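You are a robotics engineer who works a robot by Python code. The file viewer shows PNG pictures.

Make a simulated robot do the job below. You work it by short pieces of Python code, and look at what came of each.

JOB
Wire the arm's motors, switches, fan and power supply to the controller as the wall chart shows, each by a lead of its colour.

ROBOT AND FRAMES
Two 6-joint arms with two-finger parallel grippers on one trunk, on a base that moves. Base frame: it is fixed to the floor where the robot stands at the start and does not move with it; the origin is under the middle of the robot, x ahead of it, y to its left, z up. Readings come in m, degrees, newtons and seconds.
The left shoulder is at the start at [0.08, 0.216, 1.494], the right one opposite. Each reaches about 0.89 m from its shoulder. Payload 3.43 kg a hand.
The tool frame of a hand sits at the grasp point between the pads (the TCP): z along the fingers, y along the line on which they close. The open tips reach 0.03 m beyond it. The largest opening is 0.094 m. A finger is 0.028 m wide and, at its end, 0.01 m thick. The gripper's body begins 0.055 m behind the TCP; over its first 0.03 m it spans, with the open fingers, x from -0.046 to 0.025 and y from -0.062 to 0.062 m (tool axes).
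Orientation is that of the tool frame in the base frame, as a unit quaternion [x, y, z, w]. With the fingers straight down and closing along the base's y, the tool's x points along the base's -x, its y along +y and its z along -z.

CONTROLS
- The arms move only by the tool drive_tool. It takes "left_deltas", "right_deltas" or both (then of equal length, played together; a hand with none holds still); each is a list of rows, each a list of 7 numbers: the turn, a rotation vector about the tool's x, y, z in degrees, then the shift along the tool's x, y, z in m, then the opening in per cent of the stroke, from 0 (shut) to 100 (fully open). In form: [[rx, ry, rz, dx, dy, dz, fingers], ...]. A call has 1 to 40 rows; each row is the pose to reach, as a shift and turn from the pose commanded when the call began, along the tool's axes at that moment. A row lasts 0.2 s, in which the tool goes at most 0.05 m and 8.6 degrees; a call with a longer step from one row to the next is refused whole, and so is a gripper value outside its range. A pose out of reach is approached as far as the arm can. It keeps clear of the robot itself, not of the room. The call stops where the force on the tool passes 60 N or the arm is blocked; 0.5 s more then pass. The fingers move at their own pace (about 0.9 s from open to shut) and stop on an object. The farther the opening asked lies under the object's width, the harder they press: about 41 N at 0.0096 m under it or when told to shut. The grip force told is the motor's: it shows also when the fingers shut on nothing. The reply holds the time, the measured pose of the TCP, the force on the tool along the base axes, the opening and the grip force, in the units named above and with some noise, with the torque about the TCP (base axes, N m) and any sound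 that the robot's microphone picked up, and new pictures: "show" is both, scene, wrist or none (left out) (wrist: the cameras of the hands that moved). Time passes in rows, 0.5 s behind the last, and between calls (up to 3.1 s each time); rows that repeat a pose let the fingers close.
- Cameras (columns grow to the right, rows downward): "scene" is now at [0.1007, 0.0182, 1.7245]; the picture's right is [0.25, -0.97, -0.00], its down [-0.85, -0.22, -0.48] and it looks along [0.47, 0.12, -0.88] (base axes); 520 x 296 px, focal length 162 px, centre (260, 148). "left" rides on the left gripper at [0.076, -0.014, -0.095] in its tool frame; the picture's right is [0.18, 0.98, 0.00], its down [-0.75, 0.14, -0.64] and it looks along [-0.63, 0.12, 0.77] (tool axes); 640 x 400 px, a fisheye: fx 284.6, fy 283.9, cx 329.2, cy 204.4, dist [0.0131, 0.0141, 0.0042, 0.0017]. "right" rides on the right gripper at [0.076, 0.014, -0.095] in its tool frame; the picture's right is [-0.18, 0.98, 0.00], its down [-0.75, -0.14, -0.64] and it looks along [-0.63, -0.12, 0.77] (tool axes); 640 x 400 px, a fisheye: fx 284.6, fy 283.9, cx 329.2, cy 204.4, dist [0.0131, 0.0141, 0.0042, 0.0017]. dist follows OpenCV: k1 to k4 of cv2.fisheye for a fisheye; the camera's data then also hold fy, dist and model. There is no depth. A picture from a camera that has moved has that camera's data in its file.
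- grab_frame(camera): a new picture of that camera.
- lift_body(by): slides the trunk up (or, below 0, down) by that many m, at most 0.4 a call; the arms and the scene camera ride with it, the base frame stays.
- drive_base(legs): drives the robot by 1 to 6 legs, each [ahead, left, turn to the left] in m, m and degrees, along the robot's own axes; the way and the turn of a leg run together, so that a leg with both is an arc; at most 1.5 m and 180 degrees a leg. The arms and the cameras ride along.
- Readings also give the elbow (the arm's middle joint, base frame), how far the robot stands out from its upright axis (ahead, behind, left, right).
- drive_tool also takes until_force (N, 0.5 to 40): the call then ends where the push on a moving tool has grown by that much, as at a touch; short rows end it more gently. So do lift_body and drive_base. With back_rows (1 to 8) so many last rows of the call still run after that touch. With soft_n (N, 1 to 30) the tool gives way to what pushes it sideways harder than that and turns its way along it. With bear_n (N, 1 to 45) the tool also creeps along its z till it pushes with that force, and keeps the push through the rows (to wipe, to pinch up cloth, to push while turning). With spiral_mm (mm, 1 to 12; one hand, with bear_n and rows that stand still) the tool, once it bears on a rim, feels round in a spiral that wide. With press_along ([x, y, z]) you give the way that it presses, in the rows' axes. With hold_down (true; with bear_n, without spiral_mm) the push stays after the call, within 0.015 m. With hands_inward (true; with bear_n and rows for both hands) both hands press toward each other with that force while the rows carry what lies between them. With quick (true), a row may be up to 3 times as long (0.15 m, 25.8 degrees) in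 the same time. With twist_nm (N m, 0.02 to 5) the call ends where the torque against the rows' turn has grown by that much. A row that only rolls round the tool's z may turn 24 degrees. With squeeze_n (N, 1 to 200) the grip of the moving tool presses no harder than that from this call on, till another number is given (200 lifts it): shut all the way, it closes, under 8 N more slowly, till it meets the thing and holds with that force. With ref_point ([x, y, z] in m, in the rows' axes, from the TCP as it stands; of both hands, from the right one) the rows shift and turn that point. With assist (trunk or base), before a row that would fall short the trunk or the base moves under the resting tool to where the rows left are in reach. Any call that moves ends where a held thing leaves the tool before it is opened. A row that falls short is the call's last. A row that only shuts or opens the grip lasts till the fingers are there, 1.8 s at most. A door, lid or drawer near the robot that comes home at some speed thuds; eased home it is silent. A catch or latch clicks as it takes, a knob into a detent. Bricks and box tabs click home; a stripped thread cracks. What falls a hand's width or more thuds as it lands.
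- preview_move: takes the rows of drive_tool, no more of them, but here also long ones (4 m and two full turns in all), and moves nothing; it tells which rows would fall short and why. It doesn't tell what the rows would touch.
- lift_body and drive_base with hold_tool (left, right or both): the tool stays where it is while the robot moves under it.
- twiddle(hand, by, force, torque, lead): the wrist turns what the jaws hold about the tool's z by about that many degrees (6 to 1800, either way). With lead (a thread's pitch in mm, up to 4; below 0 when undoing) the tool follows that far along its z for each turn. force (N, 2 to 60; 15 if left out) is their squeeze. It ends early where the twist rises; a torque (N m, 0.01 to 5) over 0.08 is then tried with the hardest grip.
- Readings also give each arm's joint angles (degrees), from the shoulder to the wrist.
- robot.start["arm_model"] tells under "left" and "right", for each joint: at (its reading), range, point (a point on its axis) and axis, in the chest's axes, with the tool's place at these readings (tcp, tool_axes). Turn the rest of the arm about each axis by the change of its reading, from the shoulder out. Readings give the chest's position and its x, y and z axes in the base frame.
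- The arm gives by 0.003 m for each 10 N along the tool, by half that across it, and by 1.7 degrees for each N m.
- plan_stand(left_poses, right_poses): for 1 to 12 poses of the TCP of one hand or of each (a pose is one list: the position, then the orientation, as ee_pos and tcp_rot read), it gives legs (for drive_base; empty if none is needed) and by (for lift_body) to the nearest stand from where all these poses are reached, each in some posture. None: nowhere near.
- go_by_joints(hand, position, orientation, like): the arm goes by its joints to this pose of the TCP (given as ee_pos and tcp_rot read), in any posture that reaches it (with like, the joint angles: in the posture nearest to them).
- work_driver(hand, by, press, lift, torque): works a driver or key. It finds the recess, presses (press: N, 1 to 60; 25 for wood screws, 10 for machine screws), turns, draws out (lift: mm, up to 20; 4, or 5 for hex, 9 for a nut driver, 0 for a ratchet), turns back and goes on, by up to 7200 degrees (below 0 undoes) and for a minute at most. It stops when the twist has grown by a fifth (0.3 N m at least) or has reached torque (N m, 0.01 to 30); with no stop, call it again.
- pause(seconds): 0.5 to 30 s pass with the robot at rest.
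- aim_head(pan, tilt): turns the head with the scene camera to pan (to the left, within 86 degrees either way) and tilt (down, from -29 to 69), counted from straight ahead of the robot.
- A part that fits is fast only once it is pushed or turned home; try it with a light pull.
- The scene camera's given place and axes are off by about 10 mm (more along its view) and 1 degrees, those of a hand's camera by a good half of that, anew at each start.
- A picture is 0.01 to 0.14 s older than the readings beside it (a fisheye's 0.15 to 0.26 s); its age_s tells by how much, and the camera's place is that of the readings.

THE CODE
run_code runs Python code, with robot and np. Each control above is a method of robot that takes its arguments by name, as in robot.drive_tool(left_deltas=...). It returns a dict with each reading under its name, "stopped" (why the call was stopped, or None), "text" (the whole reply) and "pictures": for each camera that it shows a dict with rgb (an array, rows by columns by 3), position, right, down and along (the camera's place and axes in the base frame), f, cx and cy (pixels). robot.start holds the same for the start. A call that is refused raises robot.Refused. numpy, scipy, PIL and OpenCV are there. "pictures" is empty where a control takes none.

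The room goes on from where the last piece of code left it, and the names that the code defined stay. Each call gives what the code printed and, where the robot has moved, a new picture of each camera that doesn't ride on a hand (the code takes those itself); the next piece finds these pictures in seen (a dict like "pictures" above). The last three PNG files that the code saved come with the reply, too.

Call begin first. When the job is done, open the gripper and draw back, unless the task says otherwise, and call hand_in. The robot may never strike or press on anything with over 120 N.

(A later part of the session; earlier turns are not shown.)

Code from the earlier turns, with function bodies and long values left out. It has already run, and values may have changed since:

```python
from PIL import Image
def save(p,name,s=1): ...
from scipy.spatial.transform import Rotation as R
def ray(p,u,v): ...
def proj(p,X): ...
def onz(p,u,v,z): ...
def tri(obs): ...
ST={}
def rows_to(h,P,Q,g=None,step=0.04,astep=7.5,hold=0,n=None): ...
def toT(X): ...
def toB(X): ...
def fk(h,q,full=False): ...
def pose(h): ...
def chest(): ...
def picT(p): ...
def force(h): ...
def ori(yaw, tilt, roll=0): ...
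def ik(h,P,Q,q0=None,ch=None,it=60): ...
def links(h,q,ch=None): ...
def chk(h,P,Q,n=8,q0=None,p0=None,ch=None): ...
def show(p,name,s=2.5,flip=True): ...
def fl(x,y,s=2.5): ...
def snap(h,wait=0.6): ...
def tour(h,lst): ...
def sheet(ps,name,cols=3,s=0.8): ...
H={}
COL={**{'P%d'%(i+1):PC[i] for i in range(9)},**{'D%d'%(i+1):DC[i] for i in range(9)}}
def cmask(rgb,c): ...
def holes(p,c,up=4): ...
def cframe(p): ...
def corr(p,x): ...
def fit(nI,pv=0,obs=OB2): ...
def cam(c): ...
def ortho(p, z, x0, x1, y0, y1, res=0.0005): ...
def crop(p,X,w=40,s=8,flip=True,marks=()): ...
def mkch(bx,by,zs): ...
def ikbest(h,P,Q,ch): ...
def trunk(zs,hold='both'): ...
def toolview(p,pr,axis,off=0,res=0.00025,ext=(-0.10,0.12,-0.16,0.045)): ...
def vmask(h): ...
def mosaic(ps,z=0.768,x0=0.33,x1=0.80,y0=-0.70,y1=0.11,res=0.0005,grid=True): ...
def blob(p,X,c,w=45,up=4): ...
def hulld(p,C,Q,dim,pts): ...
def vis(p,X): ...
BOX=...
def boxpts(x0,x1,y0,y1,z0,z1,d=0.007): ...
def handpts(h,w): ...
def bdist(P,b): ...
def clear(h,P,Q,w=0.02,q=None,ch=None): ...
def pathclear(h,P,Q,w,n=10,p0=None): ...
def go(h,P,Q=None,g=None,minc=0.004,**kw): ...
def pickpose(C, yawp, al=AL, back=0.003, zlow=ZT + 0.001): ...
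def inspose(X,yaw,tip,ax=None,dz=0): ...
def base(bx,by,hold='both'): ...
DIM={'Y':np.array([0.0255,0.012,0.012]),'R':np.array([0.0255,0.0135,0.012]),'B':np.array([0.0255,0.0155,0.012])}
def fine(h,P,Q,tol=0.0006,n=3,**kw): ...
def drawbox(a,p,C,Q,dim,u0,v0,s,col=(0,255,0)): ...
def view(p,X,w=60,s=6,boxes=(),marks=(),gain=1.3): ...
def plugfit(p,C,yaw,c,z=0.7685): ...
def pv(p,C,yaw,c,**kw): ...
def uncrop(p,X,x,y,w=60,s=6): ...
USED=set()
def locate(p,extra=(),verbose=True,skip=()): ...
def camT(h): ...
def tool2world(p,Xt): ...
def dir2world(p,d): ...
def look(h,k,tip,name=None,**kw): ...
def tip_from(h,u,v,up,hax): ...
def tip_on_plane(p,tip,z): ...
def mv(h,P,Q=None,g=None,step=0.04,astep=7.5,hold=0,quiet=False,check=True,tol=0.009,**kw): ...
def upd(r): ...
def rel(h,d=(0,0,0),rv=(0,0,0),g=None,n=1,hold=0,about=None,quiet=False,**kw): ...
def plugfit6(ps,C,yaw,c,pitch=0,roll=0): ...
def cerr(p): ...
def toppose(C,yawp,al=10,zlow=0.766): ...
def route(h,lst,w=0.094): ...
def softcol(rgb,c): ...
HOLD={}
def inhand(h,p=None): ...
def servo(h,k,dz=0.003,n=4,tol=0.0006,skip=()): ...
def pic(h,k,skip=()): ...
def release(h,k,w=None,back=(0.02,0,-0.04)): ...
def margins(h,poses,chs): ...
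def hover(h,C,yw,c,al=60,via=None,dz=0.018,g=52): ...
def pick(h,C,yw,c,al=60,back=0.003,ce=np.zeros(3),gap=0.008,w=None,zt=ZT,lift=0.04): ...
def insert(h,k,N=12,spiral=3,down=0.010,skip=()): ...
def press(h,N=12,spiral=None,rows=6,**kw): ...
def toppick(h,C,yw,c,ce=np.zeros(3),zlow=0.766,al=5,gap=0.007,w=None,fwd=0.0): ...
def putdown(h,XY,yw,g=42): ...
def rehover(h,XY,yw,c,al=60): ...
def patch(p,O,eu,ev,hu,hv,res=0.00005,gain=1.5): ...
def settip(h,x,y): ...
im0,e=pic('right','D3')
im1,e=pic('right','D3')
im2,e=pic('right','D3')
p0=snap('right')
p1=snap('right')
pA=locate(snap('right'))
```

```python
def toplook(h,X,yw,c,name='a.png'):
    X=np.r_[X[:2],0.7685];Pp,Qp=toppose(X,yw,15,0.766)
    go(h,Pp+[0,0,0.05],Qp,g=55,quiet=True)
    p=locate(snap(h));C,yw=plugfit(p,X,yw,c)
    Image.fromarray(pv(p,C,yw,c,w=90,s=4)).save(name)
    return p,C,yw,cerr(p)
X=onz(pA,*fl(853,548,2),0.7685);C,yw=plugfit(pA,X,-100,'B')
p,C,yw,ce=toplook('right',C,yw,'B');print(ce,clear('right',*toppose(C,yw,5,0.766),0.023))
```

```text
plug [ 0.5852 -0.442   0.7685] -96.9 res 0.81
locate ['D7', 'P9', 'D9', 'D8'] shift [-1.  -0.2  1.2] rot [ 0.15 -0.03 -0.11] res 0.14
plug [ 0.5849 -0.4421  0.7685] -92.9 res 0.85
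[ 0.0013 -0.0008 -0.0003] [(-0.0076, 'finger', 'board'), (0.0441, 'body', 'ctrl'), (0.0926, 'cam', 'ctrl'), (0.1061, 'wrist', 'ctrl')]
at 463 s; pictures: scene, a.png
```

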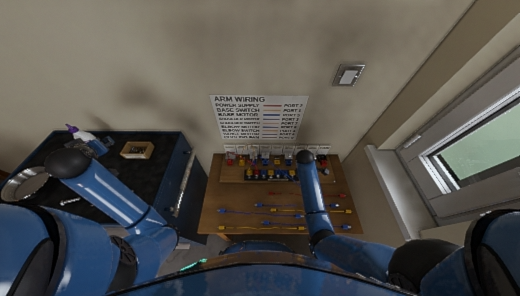

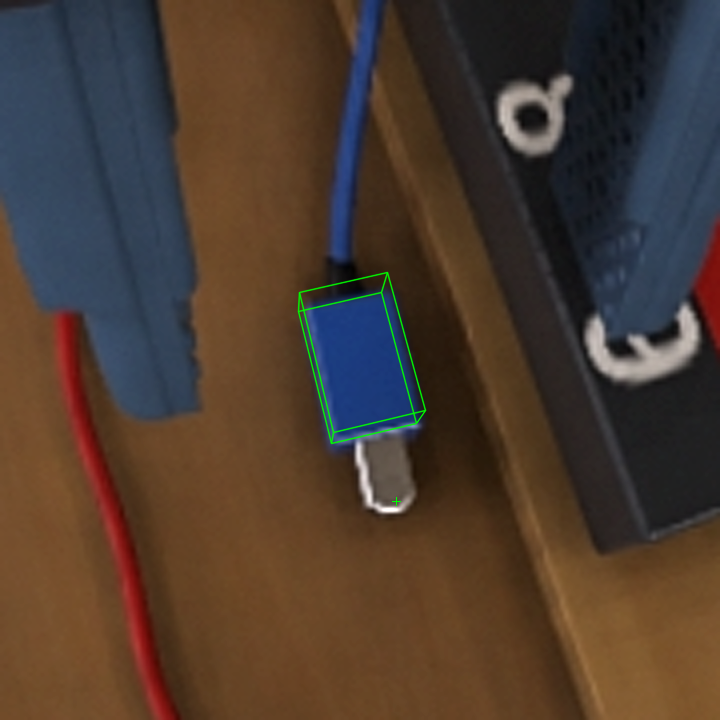

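```python
Tg=onz(p,*uncrop(p,C,385,472,90,4),0.774);Bf=onz(p,*uncrop(p,C,372,420,90,4),0.7745);Br=onz(p,*uncrop(p,C,346,297,90,4),0.7745)
print(Tg,Bf,Br,np.degrees(np.arctan2(*(Tg-Br)[[1,0]])),'board',onz(p,*uncrop(p,C,540,560,90,4),0.7745),onz(p,*uncrop(p,C,520,560,90,4),0.762))
BOX['board']=(0.6025,0.795,-0.63,-0.3,0.7,0.7745);BOX['boardL']=(0.598,0.795,-0.3,0.03,0.7,0.7745);BOX['ctrl']=(0.612,0.666,-0.487,-0.111,0.7,0.8025)
toppick('right',np.r_[Tg[:2],0.7685]+[-0.0005,0,0],-94,'B',ce,zlow=0.764,gap=0.0055,w=0.008,fwd=0.009)
p=snap('right');show(p,'b.png',2)
```

```text
[ 0.5827 -0.4633  0.774 ] [ 0.5832 -0.4541  0.7745] [ 0.5852 -0.4319  0.7745] -94.71316069512305 board [ 0.603  -0.4857  0.7745] [ 0.6023 -0.4848  0.762 ]
right at [ 0.5806 -0.4684  0.8029] err 0.0088 0.29 F [-0.4 -0.5 -0.2] w 0.013 stopped in row 3 (right hand): the force on the tool changed by as muc
dz 0.0078
Traceback (most recent call last):
  File "code69", line 5, in <module>
    toppick('right',np.r_[Tg[:2],0.7685]+[-0.0005,0,0],-94,'B',ce,zlow=0.764,gap=0.0055,w=0.008,fwd=0.009)
    ~~~~~~~^^^^^^^^^^^^^^^^^^^^^^^^^^^^^^^^^^^^^^^^^^^^^^^^^^^^^^^^^^^^^^^^^^^^^^^^^^^^^^^^^^^^^^^^^^^^^^^
  File "code54", line 10, in toppick
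    if dz>0.004: raise RuntimeError('fingers stopped high')
                 ^^^^^^^^^^^^^^^^^^^^^^^^^^^^^^^^^^^^^^^^^^
RuntimeError: fingers stopped high
at 467 s; pictures: scene
```

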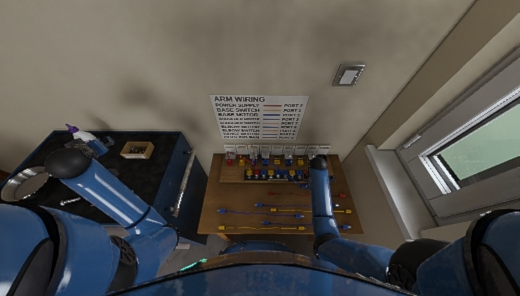

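```python
p=locate(snap('right'));print(cerr(p),tool2world(p,[-0.014,0,0.03]),tool2world(p,[0.014,0.017,0.03]))
Image.fromarray(view(p,np.r_[Tg[:2],0.77],80,5,gain=1.6,boxes=[(C,R.from_euler('z',-94.7,degrees=True),DIM['B'])])).save('a.png')
```

```text
locate ['D7', 'P9', 'D9'] shift [-0.  -0.9 -0.1] rot [0.09 0.01 0.03] res 0.06
[-0.0004 -0.      0.0016] [ 0.5808 -0.4573  0.7735] [ 0.562  -0.484   0.7761]
at 468 s; pictures: scene, a.png
```

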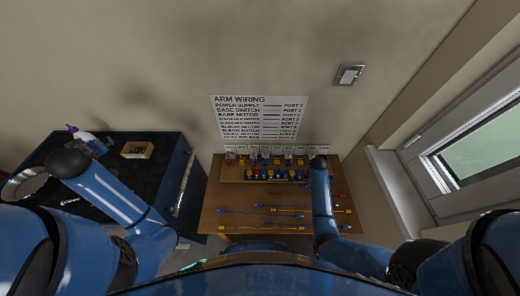

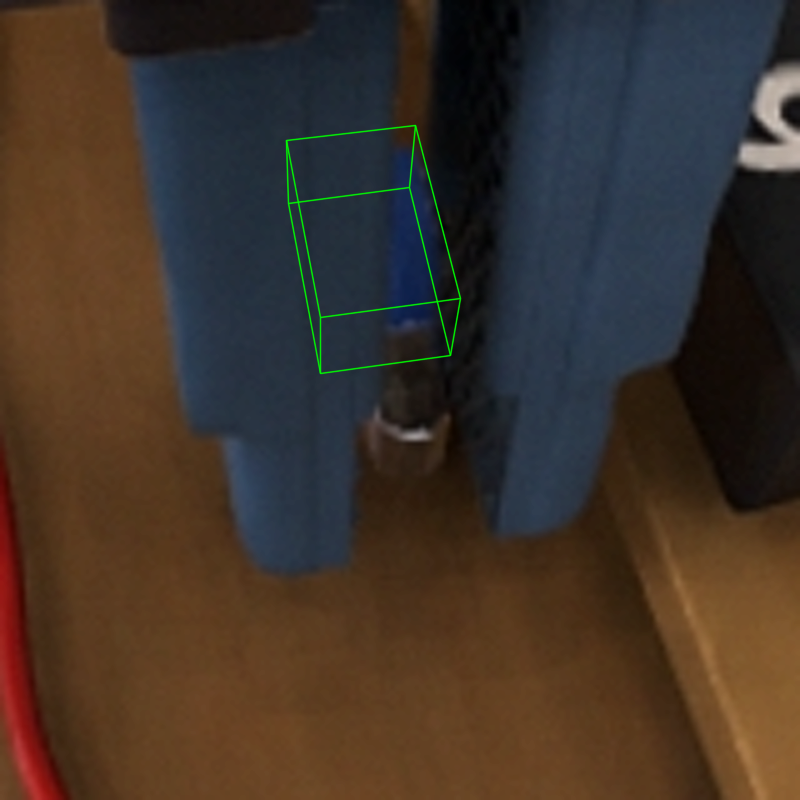

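```python
rel('right',[0,0,0.003],quiet=True)
rel('right',[0.001,-0.003,0],quiet=True,hold=1)
rel('right',[0,0,-0.012],n=5,until_force=2.5)
p=locate(snap('right'));print(tool2world(p,[-0.014,0,0.03]))
Image.fromarray(view(p,np.r_[Tg[:2],0.77],80,5,gain=1.6,boxes=[(C,R.from_euler('z',-94.7,degrees=True),DIM['B'])])).save('a.png')
```

```text
right moved [ -0.3   1.3 -11.7] F [-0.1  0.5  0.1] w 0.013 
locate ['D7', 'P9', 'D9', 'D8'] shift [-0.3 -2.3 -0. ] rot [ 0.05 -0.02 -0.16] res 0.17
[ 0.5819 -0.4589  0.7641]
at 471 s; pictures: scene, a.png
```

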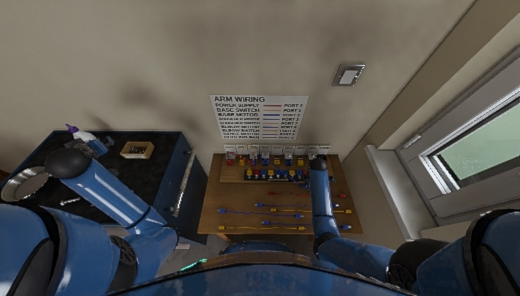

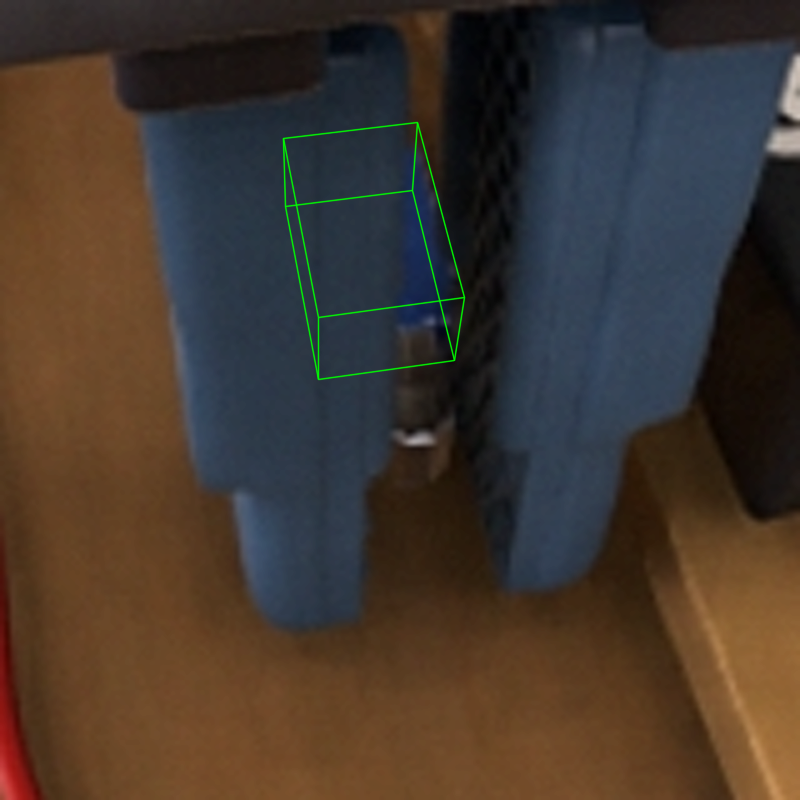

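```python
rel('right',g=0,hold=3);HOLD['right']=dict(c='B',zg=pose('right')[0][2],al=5)
assert 0.005<ST['right_gripper_width']<0.009
rel('right',[-0.01,0,0.05],n=4)
for P,Q in [([0.52,-0.36,0.85],ori(50,0)),([0.47,-0.22,0.85],ori(10,5)),([0.48,-0.10,0.85],ori(-40,0))]:
    go('right',P,Q,step=0.03)
go('right',[0.515,-0.02,0.83],ori(-80,-5),step=0.02,until_force=4)
putdown('right',[0.515,-0.018],100)
p=snap('right')
go('right',[0.50,-0.10,0.90],ori(-30,10),g=100,quiet=True)
go('right',[0.50,-0.22,0.90],ori(0,15),quiet=True)
pA=locate(snap('right'));show(pA,'b.png',2);show(p,'a.png',1.5)
```

```text
right moved [ 0.2 -0.2 -0.3] F [-0.4  0.5  0.2] w 0.0068 
right moved [-11.   -0.3  49.2] F [0.6 0.3 0. ] w 0.0068 
right at [ 0.5199 -0.3587  0.8503] err 0.0013 0.42 F [0.3 0.1 0.4] w 0.0068 
right at [ 0.4711 -0.221   0.8493] err 0.0016 0.48 F [-0.4 -0.   0.4] w 0.0068 
right at [ 0.4781 -0.1003  0.8499] err 0.0019 0.62 F [0.6 0.2 0.5] w 0.0068 
right at [ 0.5172 -0.0198  0.8307] err 0.0023 0.46 F [-0.2  0.1  0.1] w 0.0068 
right moved [ 0.2 -1.8 -7.6] F [-0.5 -0.4  1.2] w 0.0068 stopped in row 6 (right hand): the force on the tool changed by as muc
down -0.0003
locate ['P3', 'P5'] shift [ 0.3 -0.6 -0.3] rot [-0.   -0.05 -0.02] res 0.07
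at 493 s; pictures: scene, b.png, a.png
```

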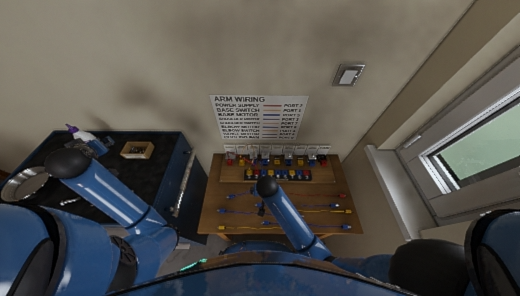

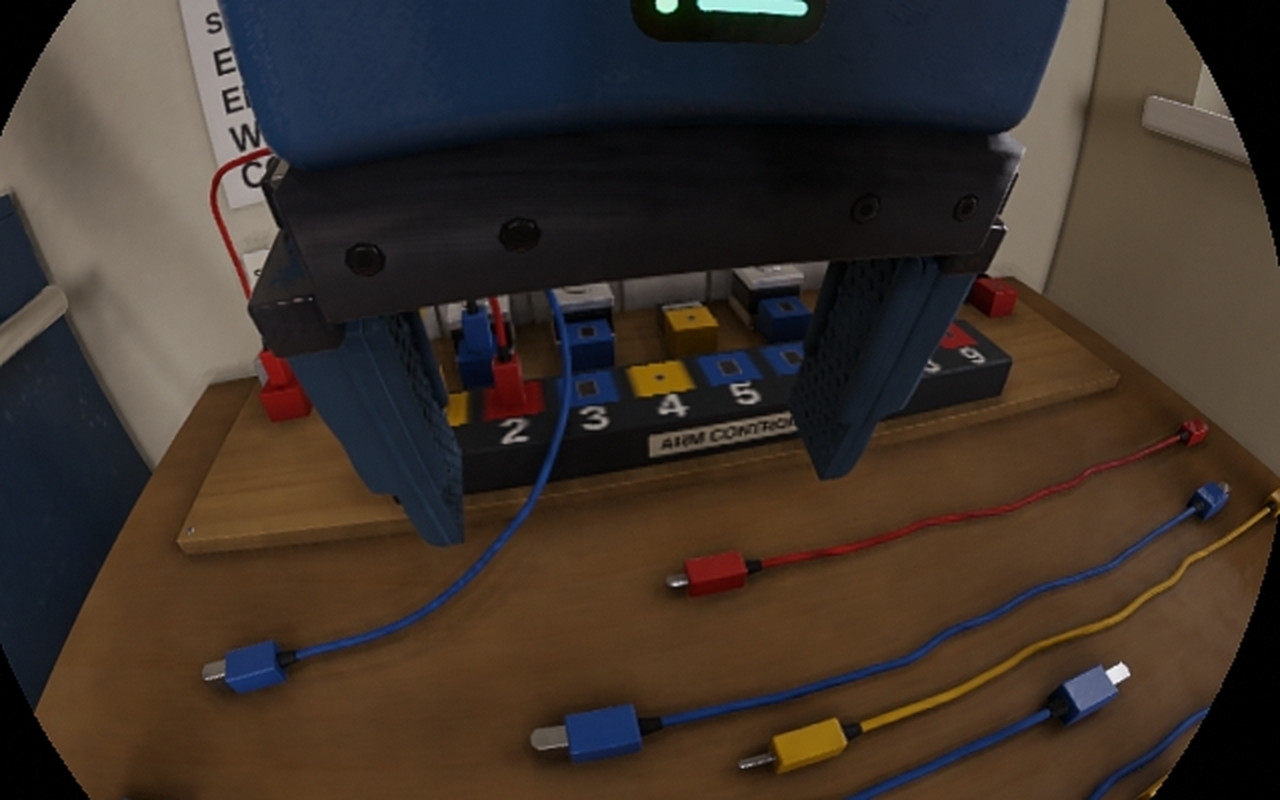

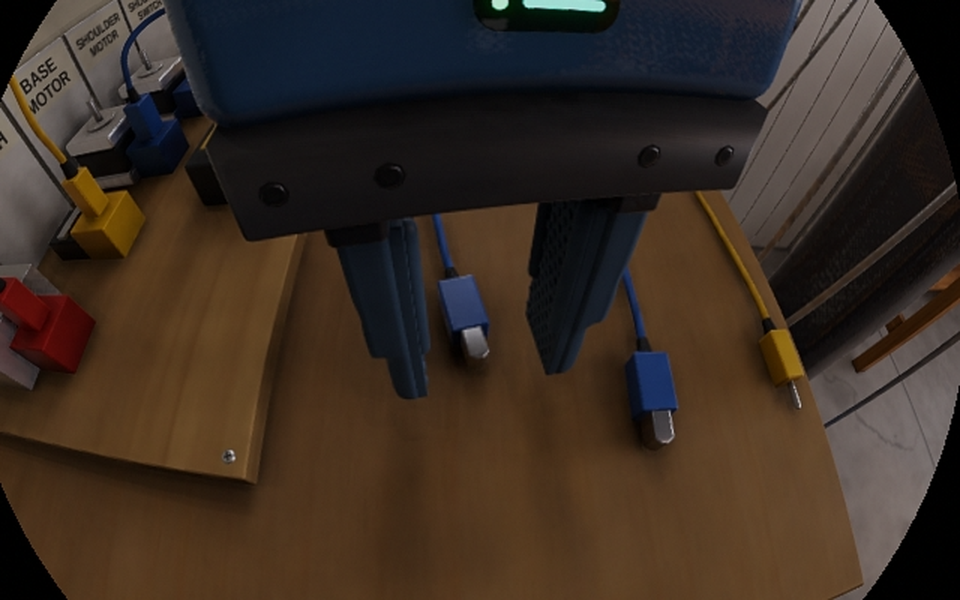

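```python
p,C,yw,ce=hover('right',[0.476,-0.198],91,'B',via=[([0.49,-0.24,0.88],ori(-45,-10))],g=55)
```

```text
locate ['P4', 'P3'] shift [ 0.4 -0.2  1.1] rot [0.12 0.1  0.04] res 0.11
plug [ 0.476  -0.1992  0.7685] 90.8 res 1.05
ce [0.0005 0.     0.0004]
at 498 s; pictures: scene, a.png
```

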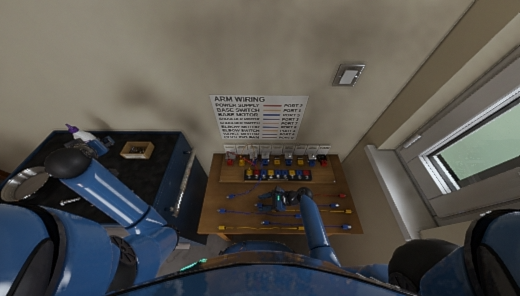

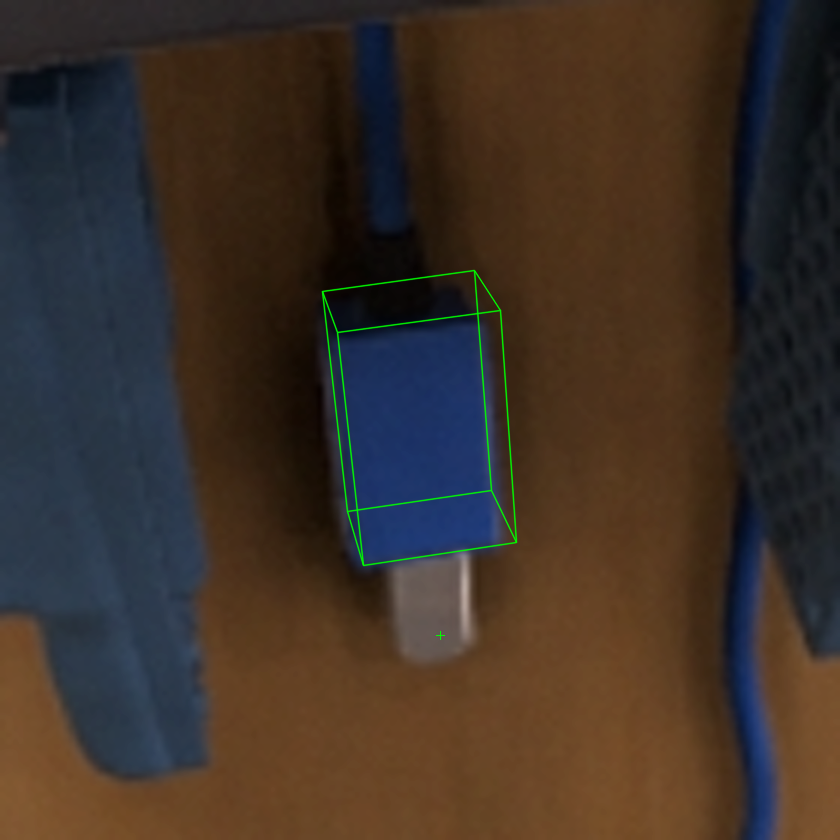

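```python
def pickB(h,C,yw,ce,**kw):
    Hd=pick(h,np.r_[C[:2],0.7685],yw,'B',back=0.005,ce=ce,**kw);Hd['hax']+=0.0004;Hd['tip']+=Hd['up']*0.0004;return Hd
Hd=pickB('right',[0.4768,-0.1987],91,ce,lift=0.03)
im0=inhand('right')
P_,Q_=pose('right');go('right',[0.483,-0.005,P_[2]],Q_,step=0.03)
go('right',*inspose([0.55,-0.22,0.85],-10,Hd['tip'],Hd['ax']),astep=6,quiet=True)
go('right',*inspose([0.63,-0.29,0.84],0.6,Hd['tip'],Hd['ax']),step=0.025,quiet=True)
go('right',*inspose([0.717,-0.28,0.825],0.6,Hd['tip'],Hd['ax']),step=0.025,quiet=True)
go('right',*inspose(H['D4'],0.6,Hd['tip'],Hd['ax'],dz=0.02),step=0.01,until_force=5)
p=snap('right');show(p,'b.png',2)
Image.fromarray(np.hstack([im0,inhand('right',p)])).save('a.png')
```

```text
right at [ 0.4772 -0.2241  0.7868] err 0.0026 0.35 F [0.1 0.2 0.8] w 0.0243 
corner z 0.7597
right moved [ 0.6 -0.1 -0.1] F [ 0.9 -0.5  1.4] w 0.0147 
right at [ 0.4816 -0.0052  0.8164] err 0.0014 0.0 F [ 0.2  0.2 -0.2] w 0.0147 
right at [ 0.6981 -0.2285  0.8659] err 0.0009 0.48 F [-0.2  0.4  0.3] w 0.0147
at 518 s; pictures: scene, b.png, a.png
```

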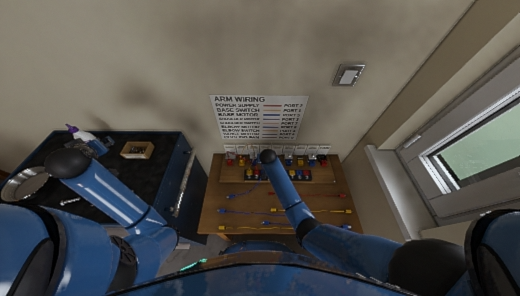

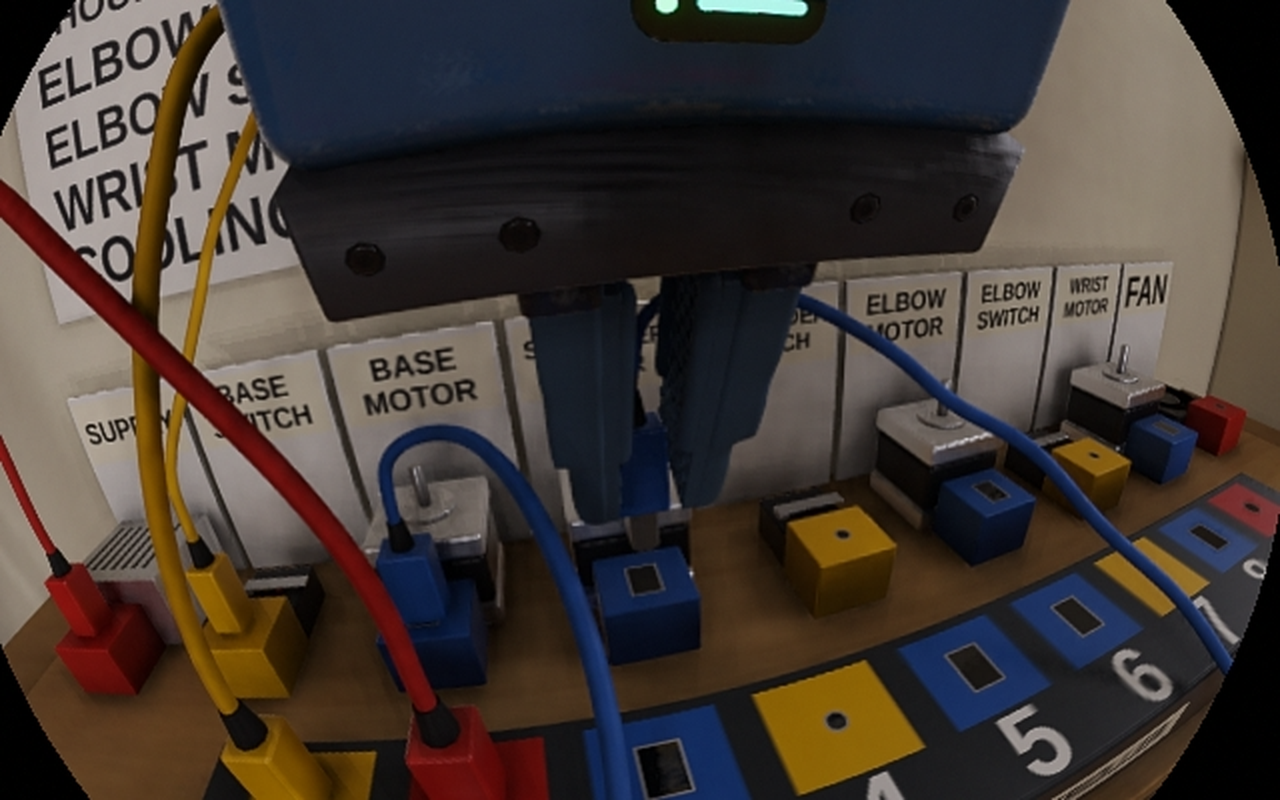

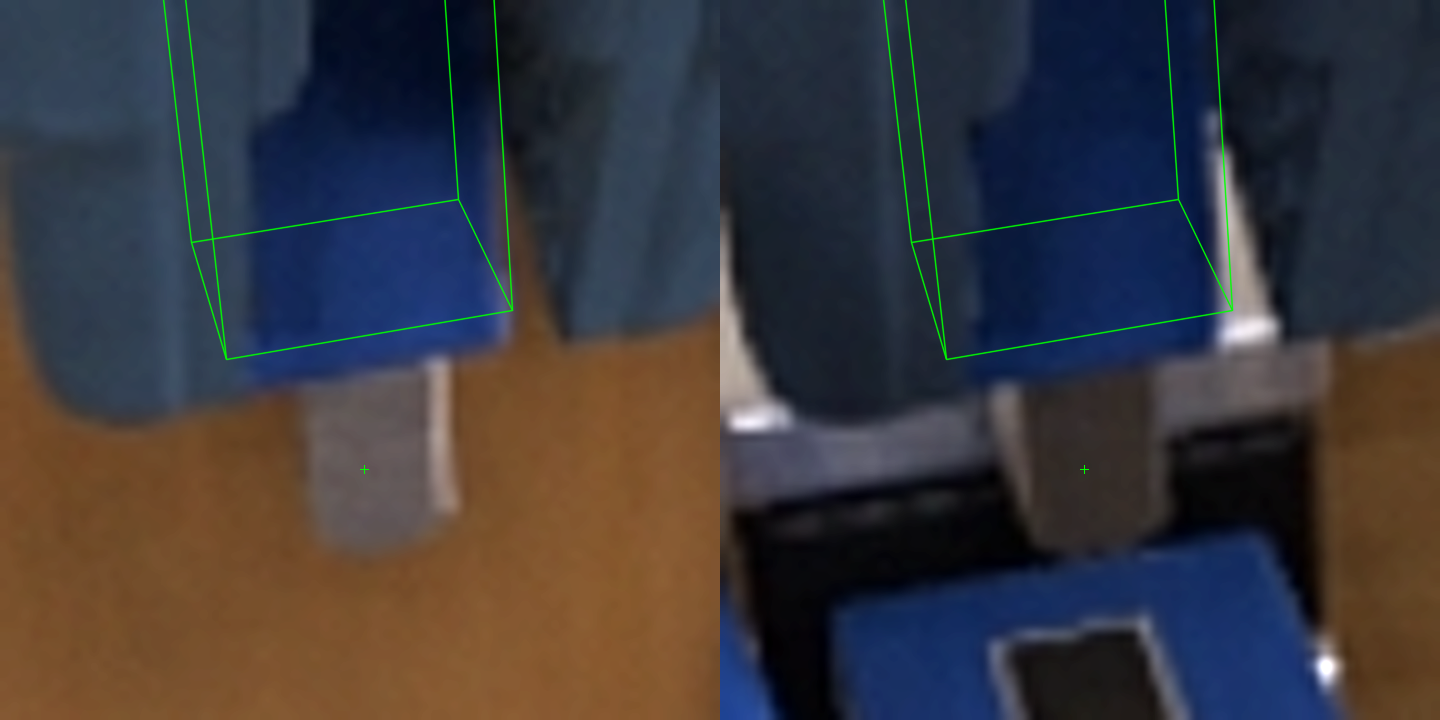

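```python
def servo(h,k,dz=0.003,n=4,tol=0.0006,skip=()):
    tip=HOLD[h]['tip'];low=False
    for i in range(n+1):
        p=locate(snap(h,0.5),verbose=(i==0),skip=[*skip]+([k] if low and COL[k]=='B' else []));e=tool2world(p,tip)-H[k];print('  tip-hole',(e*1000).round(1))
        if (np.hypot(*e[:2])<tol and abs(e[2]-dz)<0.002) or i==n: break
        d=-e+[0,0,dz]
        if abs(d[2])>0.012: d[2]+=0.006
        low=e[2]+d[2]<0.007
        d[:2]*=0.85
        rel(h,d,n=max(2,int(np.linalg.norm(d)/0.006)),hold=1,quiet=True,**({'until_force':4} if d[2]<-0.004 else {}))
    return p,e
settip('right',382,556)
ok,e=insert('right','D4',N=14,spiral=2)
if ok:
    rel('right',g=26,hold=3);USED.add('D4')
    rel('right',[-0.02,0,0.03],n=4,until_force=5)
    rel('right',[-0.03,-0.015,0.04],n=4,until_force=5)
    go('right',[0.55,-0.30,0.92],ori(0,15))
    rel('right',g=100,hold=2,quiet=True)
    pA=locate(snap('right'));show(pA,'b.png',2)
```

```text
tip [0.0084 0.0002 0.0559]
locate ['P4', 'D5', 'D7', 'P9', 'D4', 'P5', 'P6', 'D6', 'P8'] shift [-1.6 -0.2  0.5] rot [0.   0.08 0.02] res 0.25
  tip-hole [-1.4 -0.4 16.4]
  tip-hole [-0.5  0.9  8.5]
  tip-hole [ 0.8 -0.1  3.1]
  tip-hole [ 0.9 -0.2  2.9]
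  tip-hole [-0.  -0.1  3.6]
tip-hole [-0.  -0.1  3.7]
right moved [-2.3 -1.  -7.5] F [ 2.4 -1.9  2.9] w 0.0147 
tip-hole [-0.7  0.1 -4.3]
   >> heard: snap
press moved [ 1.1 -0.5 -8.5] F [-1.6  0.   0.9] w 0.0147 stopped in row 6 (right hand): it sank and bears again, or is held from two sides; the com
tip-hole [ -0.4   0.  -13. ]
SNAP
right moved [-0.4  2.3 -1.7] F [ 0.7  0.3 -0.4] w 0.0246 
right moved [-21.2  -1.6  30.1] F [-0.1 -0.1  0.6] w 0.0246 
right moved [-28.  -15.9  41.8] F [-0.3  0.4  0.4] w 0.0246 
right at [ 0.5472 -0.2984  0.9162] err 0.005 0.39 F [-0.7  0.2  0.5] w 0.0246 
locate ['P4', 'P7', 'P5', 'P6'] shift [-0.7  0.4  0.2] rot [0.04 0.   0.  ] res 0.09
at 539 s; pictures: scene, a.png, b.png
```

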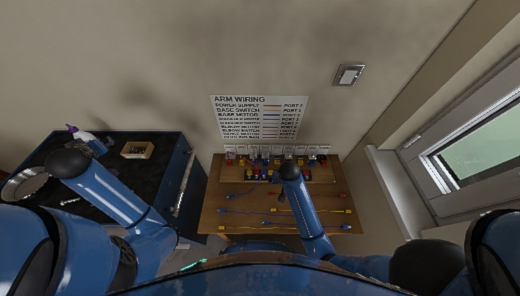

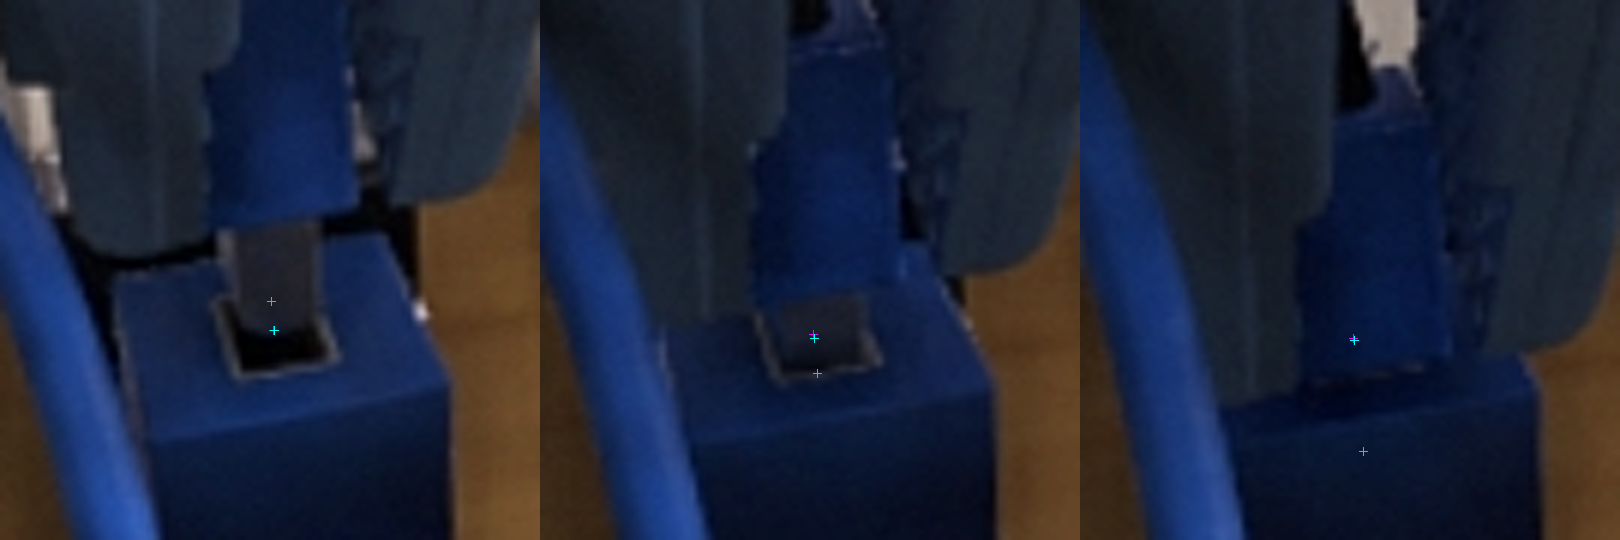

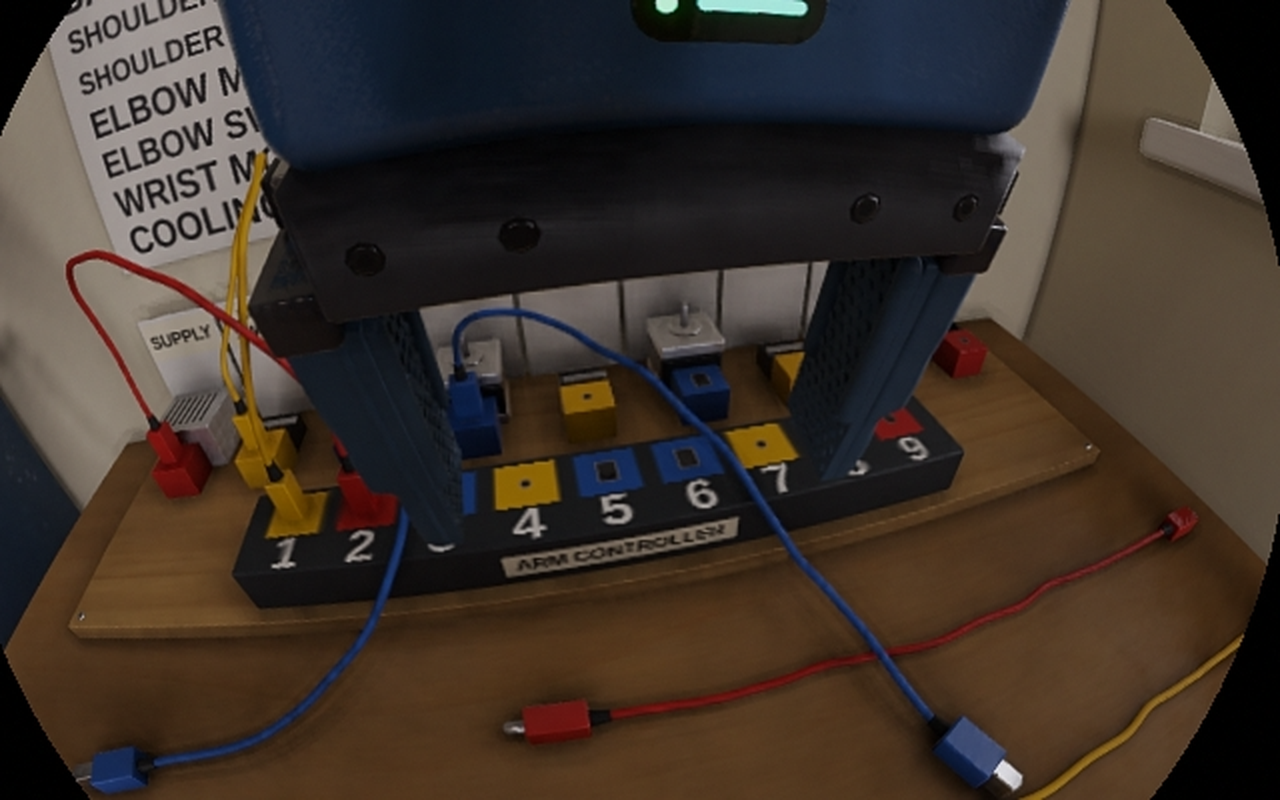

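```python
X=onz(pA,*fl(968,752,2),0.7685);C,yw=plugfit(pA,X,-150,'B')
p,C,yw,ce=toplook('right',C,yw,'B');print(ce,clear('right',*toppose(C,yw,5,0.766),0.023))
```

```text
plug [ 0.4798 -0.4169  0.7685] -157.9 res 1.3
Traceback (most recent call last):
  File "code76", line 3, in <module>
    p,C,yw,ce=toplook('right',C,yw,'B');print(ce,clear('right',*toppose(C,yw,5,0.766),0.023))
              ~~~~~~~^^^^^^^^^^^^^^^^^^
  File "code68", line 4, in toplook
    go(h,Pp+[0,0,0.05],Qp,g=55,quiet=True)
    ~~^^^^^^^^^^^^^^^^^^^^^^^^^^^^^^^^^^^^
  File "code24", line 43, in go
    return mv(h,P,Q,g,**kw)
  File "code35", line 7, in mv
    if e>0.002 or m<0.5: raise RuntimeError(f'{h} unreachable {qq.round(0)} e={e:.4f} margin={m:.1f}')
                         ^^^^^^^^^^^^^^^^^^^^^^^^^^^^^^^^^^^^^^^^^^^^^^^^^^^^^^^^^^^^^^^^^^^^^^^^^^^^^
RuntimeError: right unreachable [  -3.   -3.    0.  105.   -5. -116.  -20.] e=0.0000 margin=-0.9
at 539 s; pictures: none, as the robot has not moved
```

```python
trunk(1.43)
p,C,yw,ce=toplook('right',C,yw,'B');print(ce,clear('right',*toppose(C,yw,5,0.766),0.023))
```

```text
trunk None [ 0.1208 -0.2011  1.43  ] [0.5407 0.3833 1.166 ] [ 0.5483 -0.2978  0.9159]
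no holes
plug [ 0.4782 -0.4166  0.7685] -159.5 res 0.8
[ 0.0005  0.0001 -0.0004] [(0.0035, 'finger', 'table'), (0.0841, 'body', 'table'), (0.128, 'cam', 'table'), (0.144, 'wrist', 'table')]
at 542 s; pictures: scene, a.png
```

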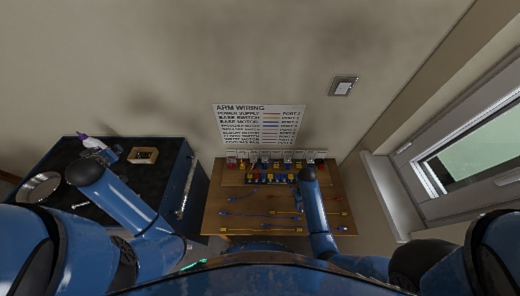

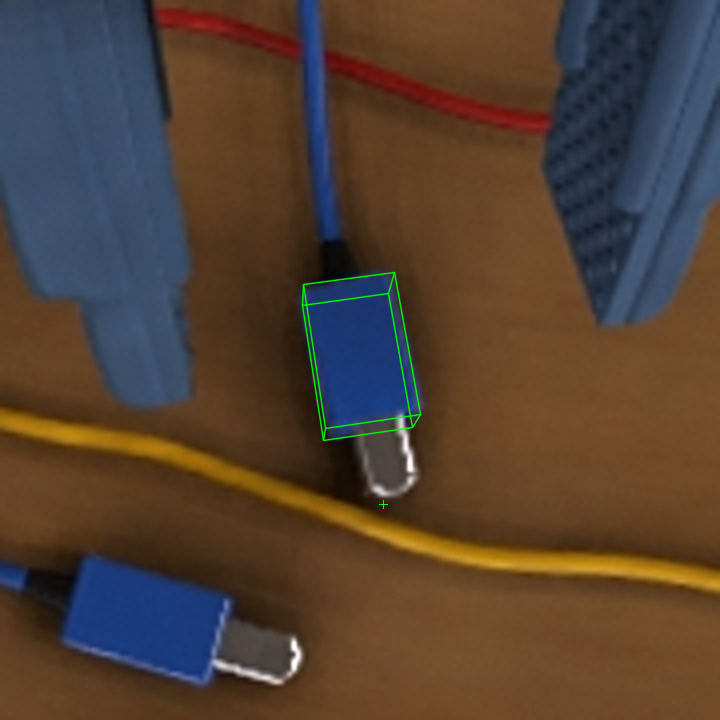

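```python
toppick('right',C,-157,'B',ce,zlow=0.765)
for P,Q in [([0.47,-0.30,0.845],ori(-20,0)),([0.48,-0.20,0.84],ori(-65,0))]:
    go('right',P,Q,step=0.03,quiet=True)
putdown('right',[0.495,-0.155],92,g=48)
p,C,yw,ce=rehover('right',[0.495,-0.155],92,'B');show(p,'b.png',2)
```

```text
right at [ 0.4824 -0.4163  0.7944] err 0.0025 0.48 F [ 0.2 -0.1  0.3] w 0.0228 
dz -0.0017
right moved [ 0.1  0.1 -0.2] F [ 0.8  0.5 -0.5] w 0.0148 
right moved [ 0.4  1.7 -7.3] F [-0.5 -0.1  0.3] w 0.0147 stopped in row 6 (right hand): the force on the tool changed by as muc
down -0.0005
locate ['P4', 'P3'] shift [-0.1 -0.6  0.4] rot [0.09 0.05 0.11] res 0.12
plug [ 0.496  -0.1528  0.7685] 116.4 res 0.58
ce [ 0.0003 -0.0004  0.001 ]
at 562 s; pictures: scene, a.png, b.png
```

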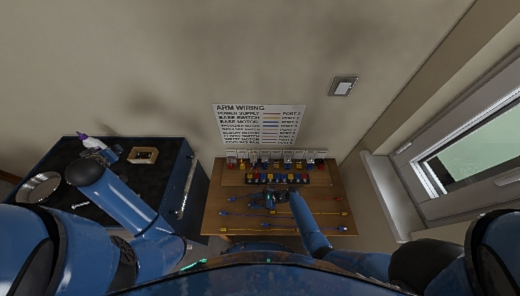

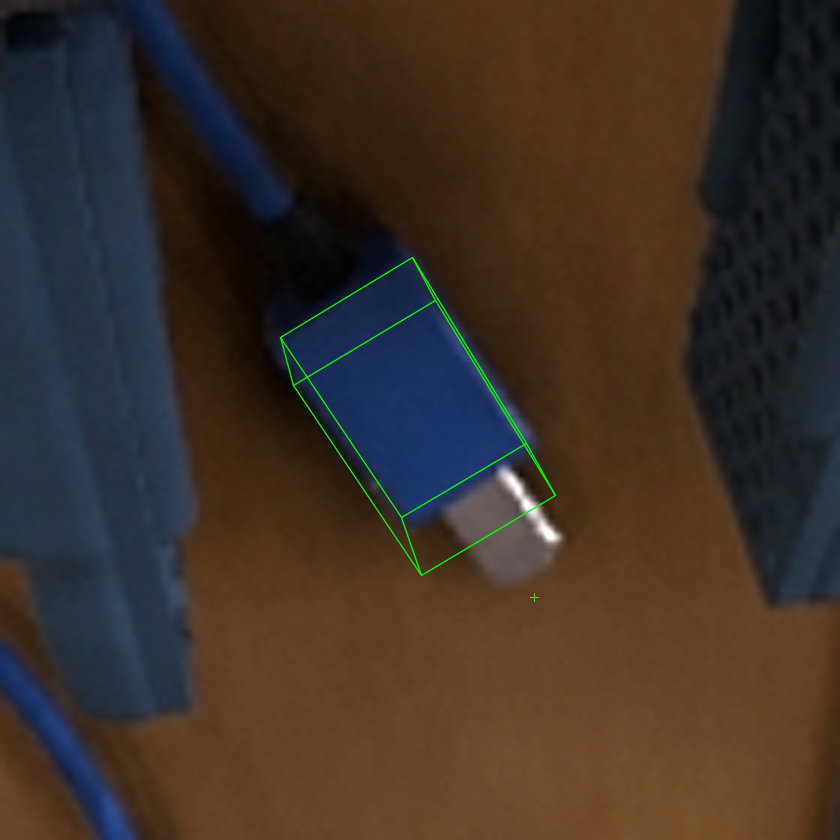

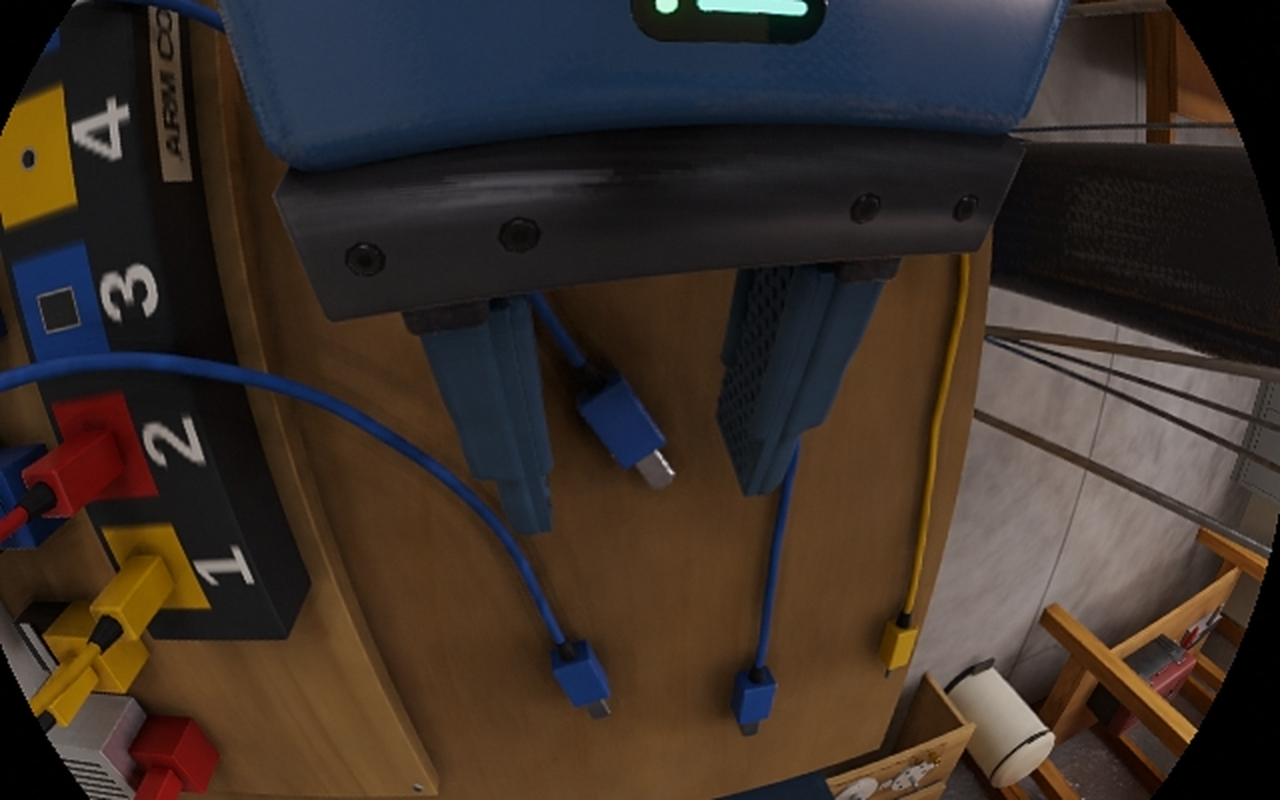

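```python
pT=p
go('right',[0.49,-0.19,0.86],ori(-45,-15),quiet=True)
go('right',[0.49,-0.15,0.83],ori(25,30),g=90,quiet=True)
pS=locate(snap('right'));show(pS,'b.png',2)
Image.fromarray(view(pS,[0.498,-0.158,0.772],60,7,gain=1.6)).save('a.png')
```

```text
locate ['P6'] shift [ 0.  -0.3  0.7] rot [-0.06 -0.04 -0.06] res 0.02
at 567 s; pictures: scene, b.png, a.png
```

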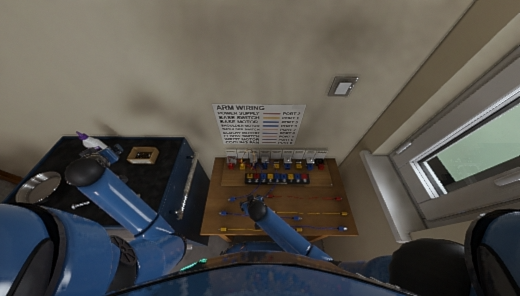

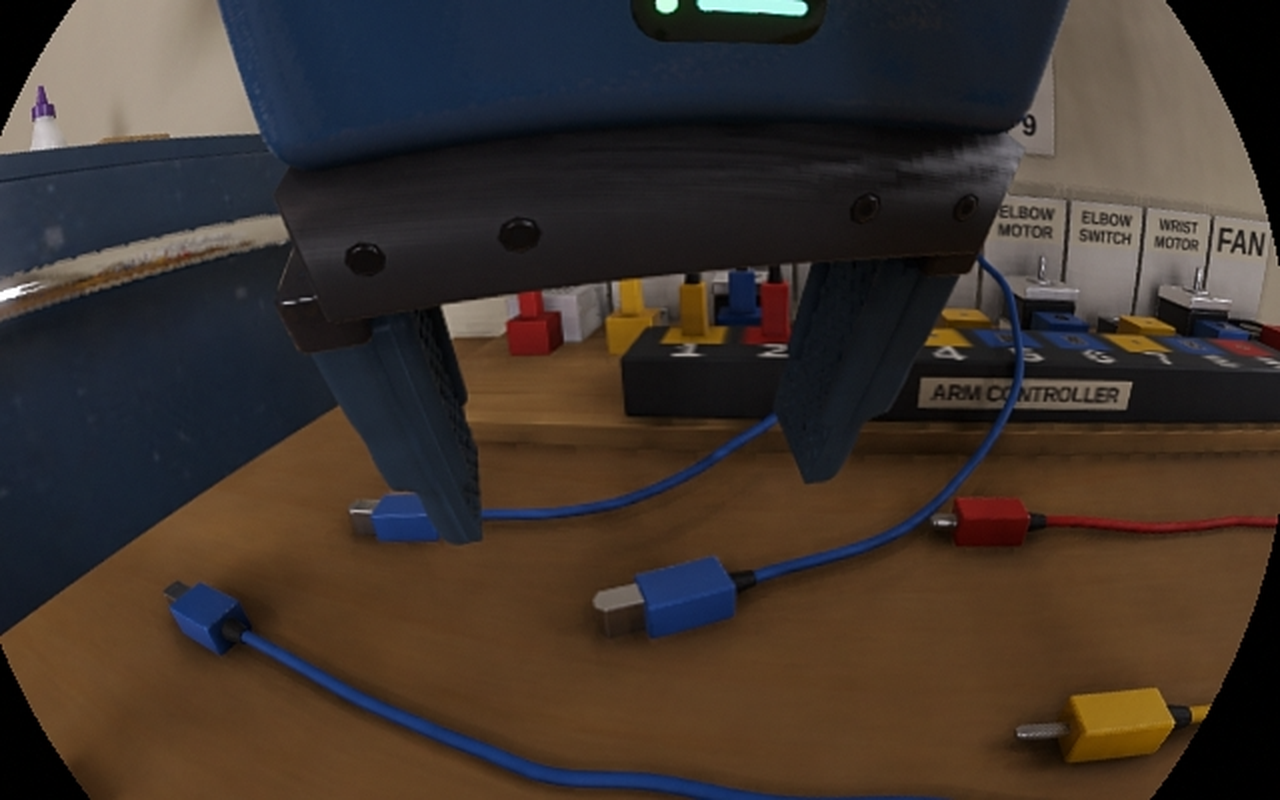

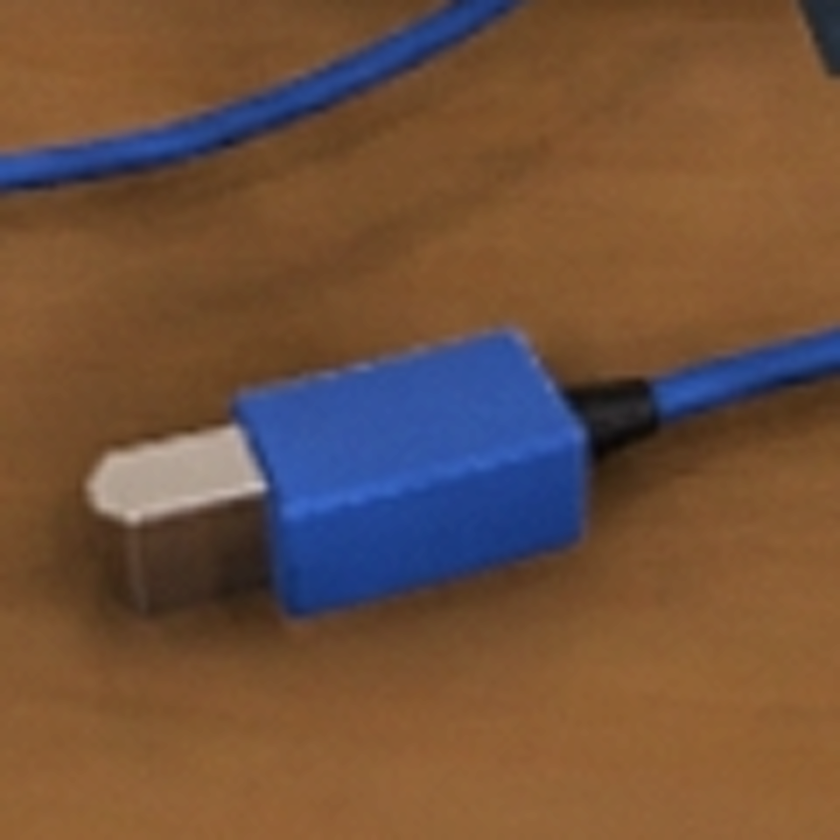

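```python
XS=[0.498,-0.158,0.772];XT=[0.496,-0.1528,0.7685]
for n,a,b in[('front far',(236,397),(417,524)),('front near',(287,510),(533,443)),('relief end',(655,400),(283,210)),('tongue',(88,485),(530,572))]:
    print(n,tri([(pS,*uncrop(pS,XS,*a,60,7)),(pT,*uncrop(pT,XT,*b,70,6))]))
cs=np.array([onz(pS,*uncrop(pS,XS,*a,60,7),0.7745) for a in[(236,397),(515,330),(585,430),(287,510)]]);print(cs)
C=cs.mean(0);C[2]=0.7685;d=cs[0]+cs[3]-cs[1]-cs[2];yw=np.degrees(np.arctan2(d[1],d[0]));print(C,yw,np.linalg.norm(d)/2)
print(clear('right',*pickpose(C,yw-4,60,0.005),0.024));margins('right',[pickpose(C,yw-4)],[tuple(chest()[0])])
```

```text
front far (array([ 0.4974, -0.143 ,  0.7731]), [0.0001, 0.0001])
front near (array([ 0.4849, -0.1502,  0.7728]), [0.0, 0.0])
relief end (array([ 0.5077, -0.1764,  0.7677]), [0.0002, 0.0002])
tongue (array([ 0.4855, -0.1343,  0.7722]), [0.0004, 0.0004])
[[ 0.4957 -0.1436  0.7745]
 [ 0.5074 -0.1647  0.7745]
 [ 0.4952 -0.1717  0.7745]
 [ 0.4831 -0.1507  0.7745]]
[ 0.4953 -0.1577  0.7685] 119.47602824497682 0.024214835436072366
[(0.001, 'finger', 'table'), (0.0168, 'body', 'table'), (0.0326, 'wrist', 'ctrl'), (0.106, 'cam', 'ctrl')]
(np.float64(0.12063149918751827), np.float64(-0.20160766702626115), np.float64(1.4295)) [30]
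at 567 s; pictures: none, as the robot has not moved
```

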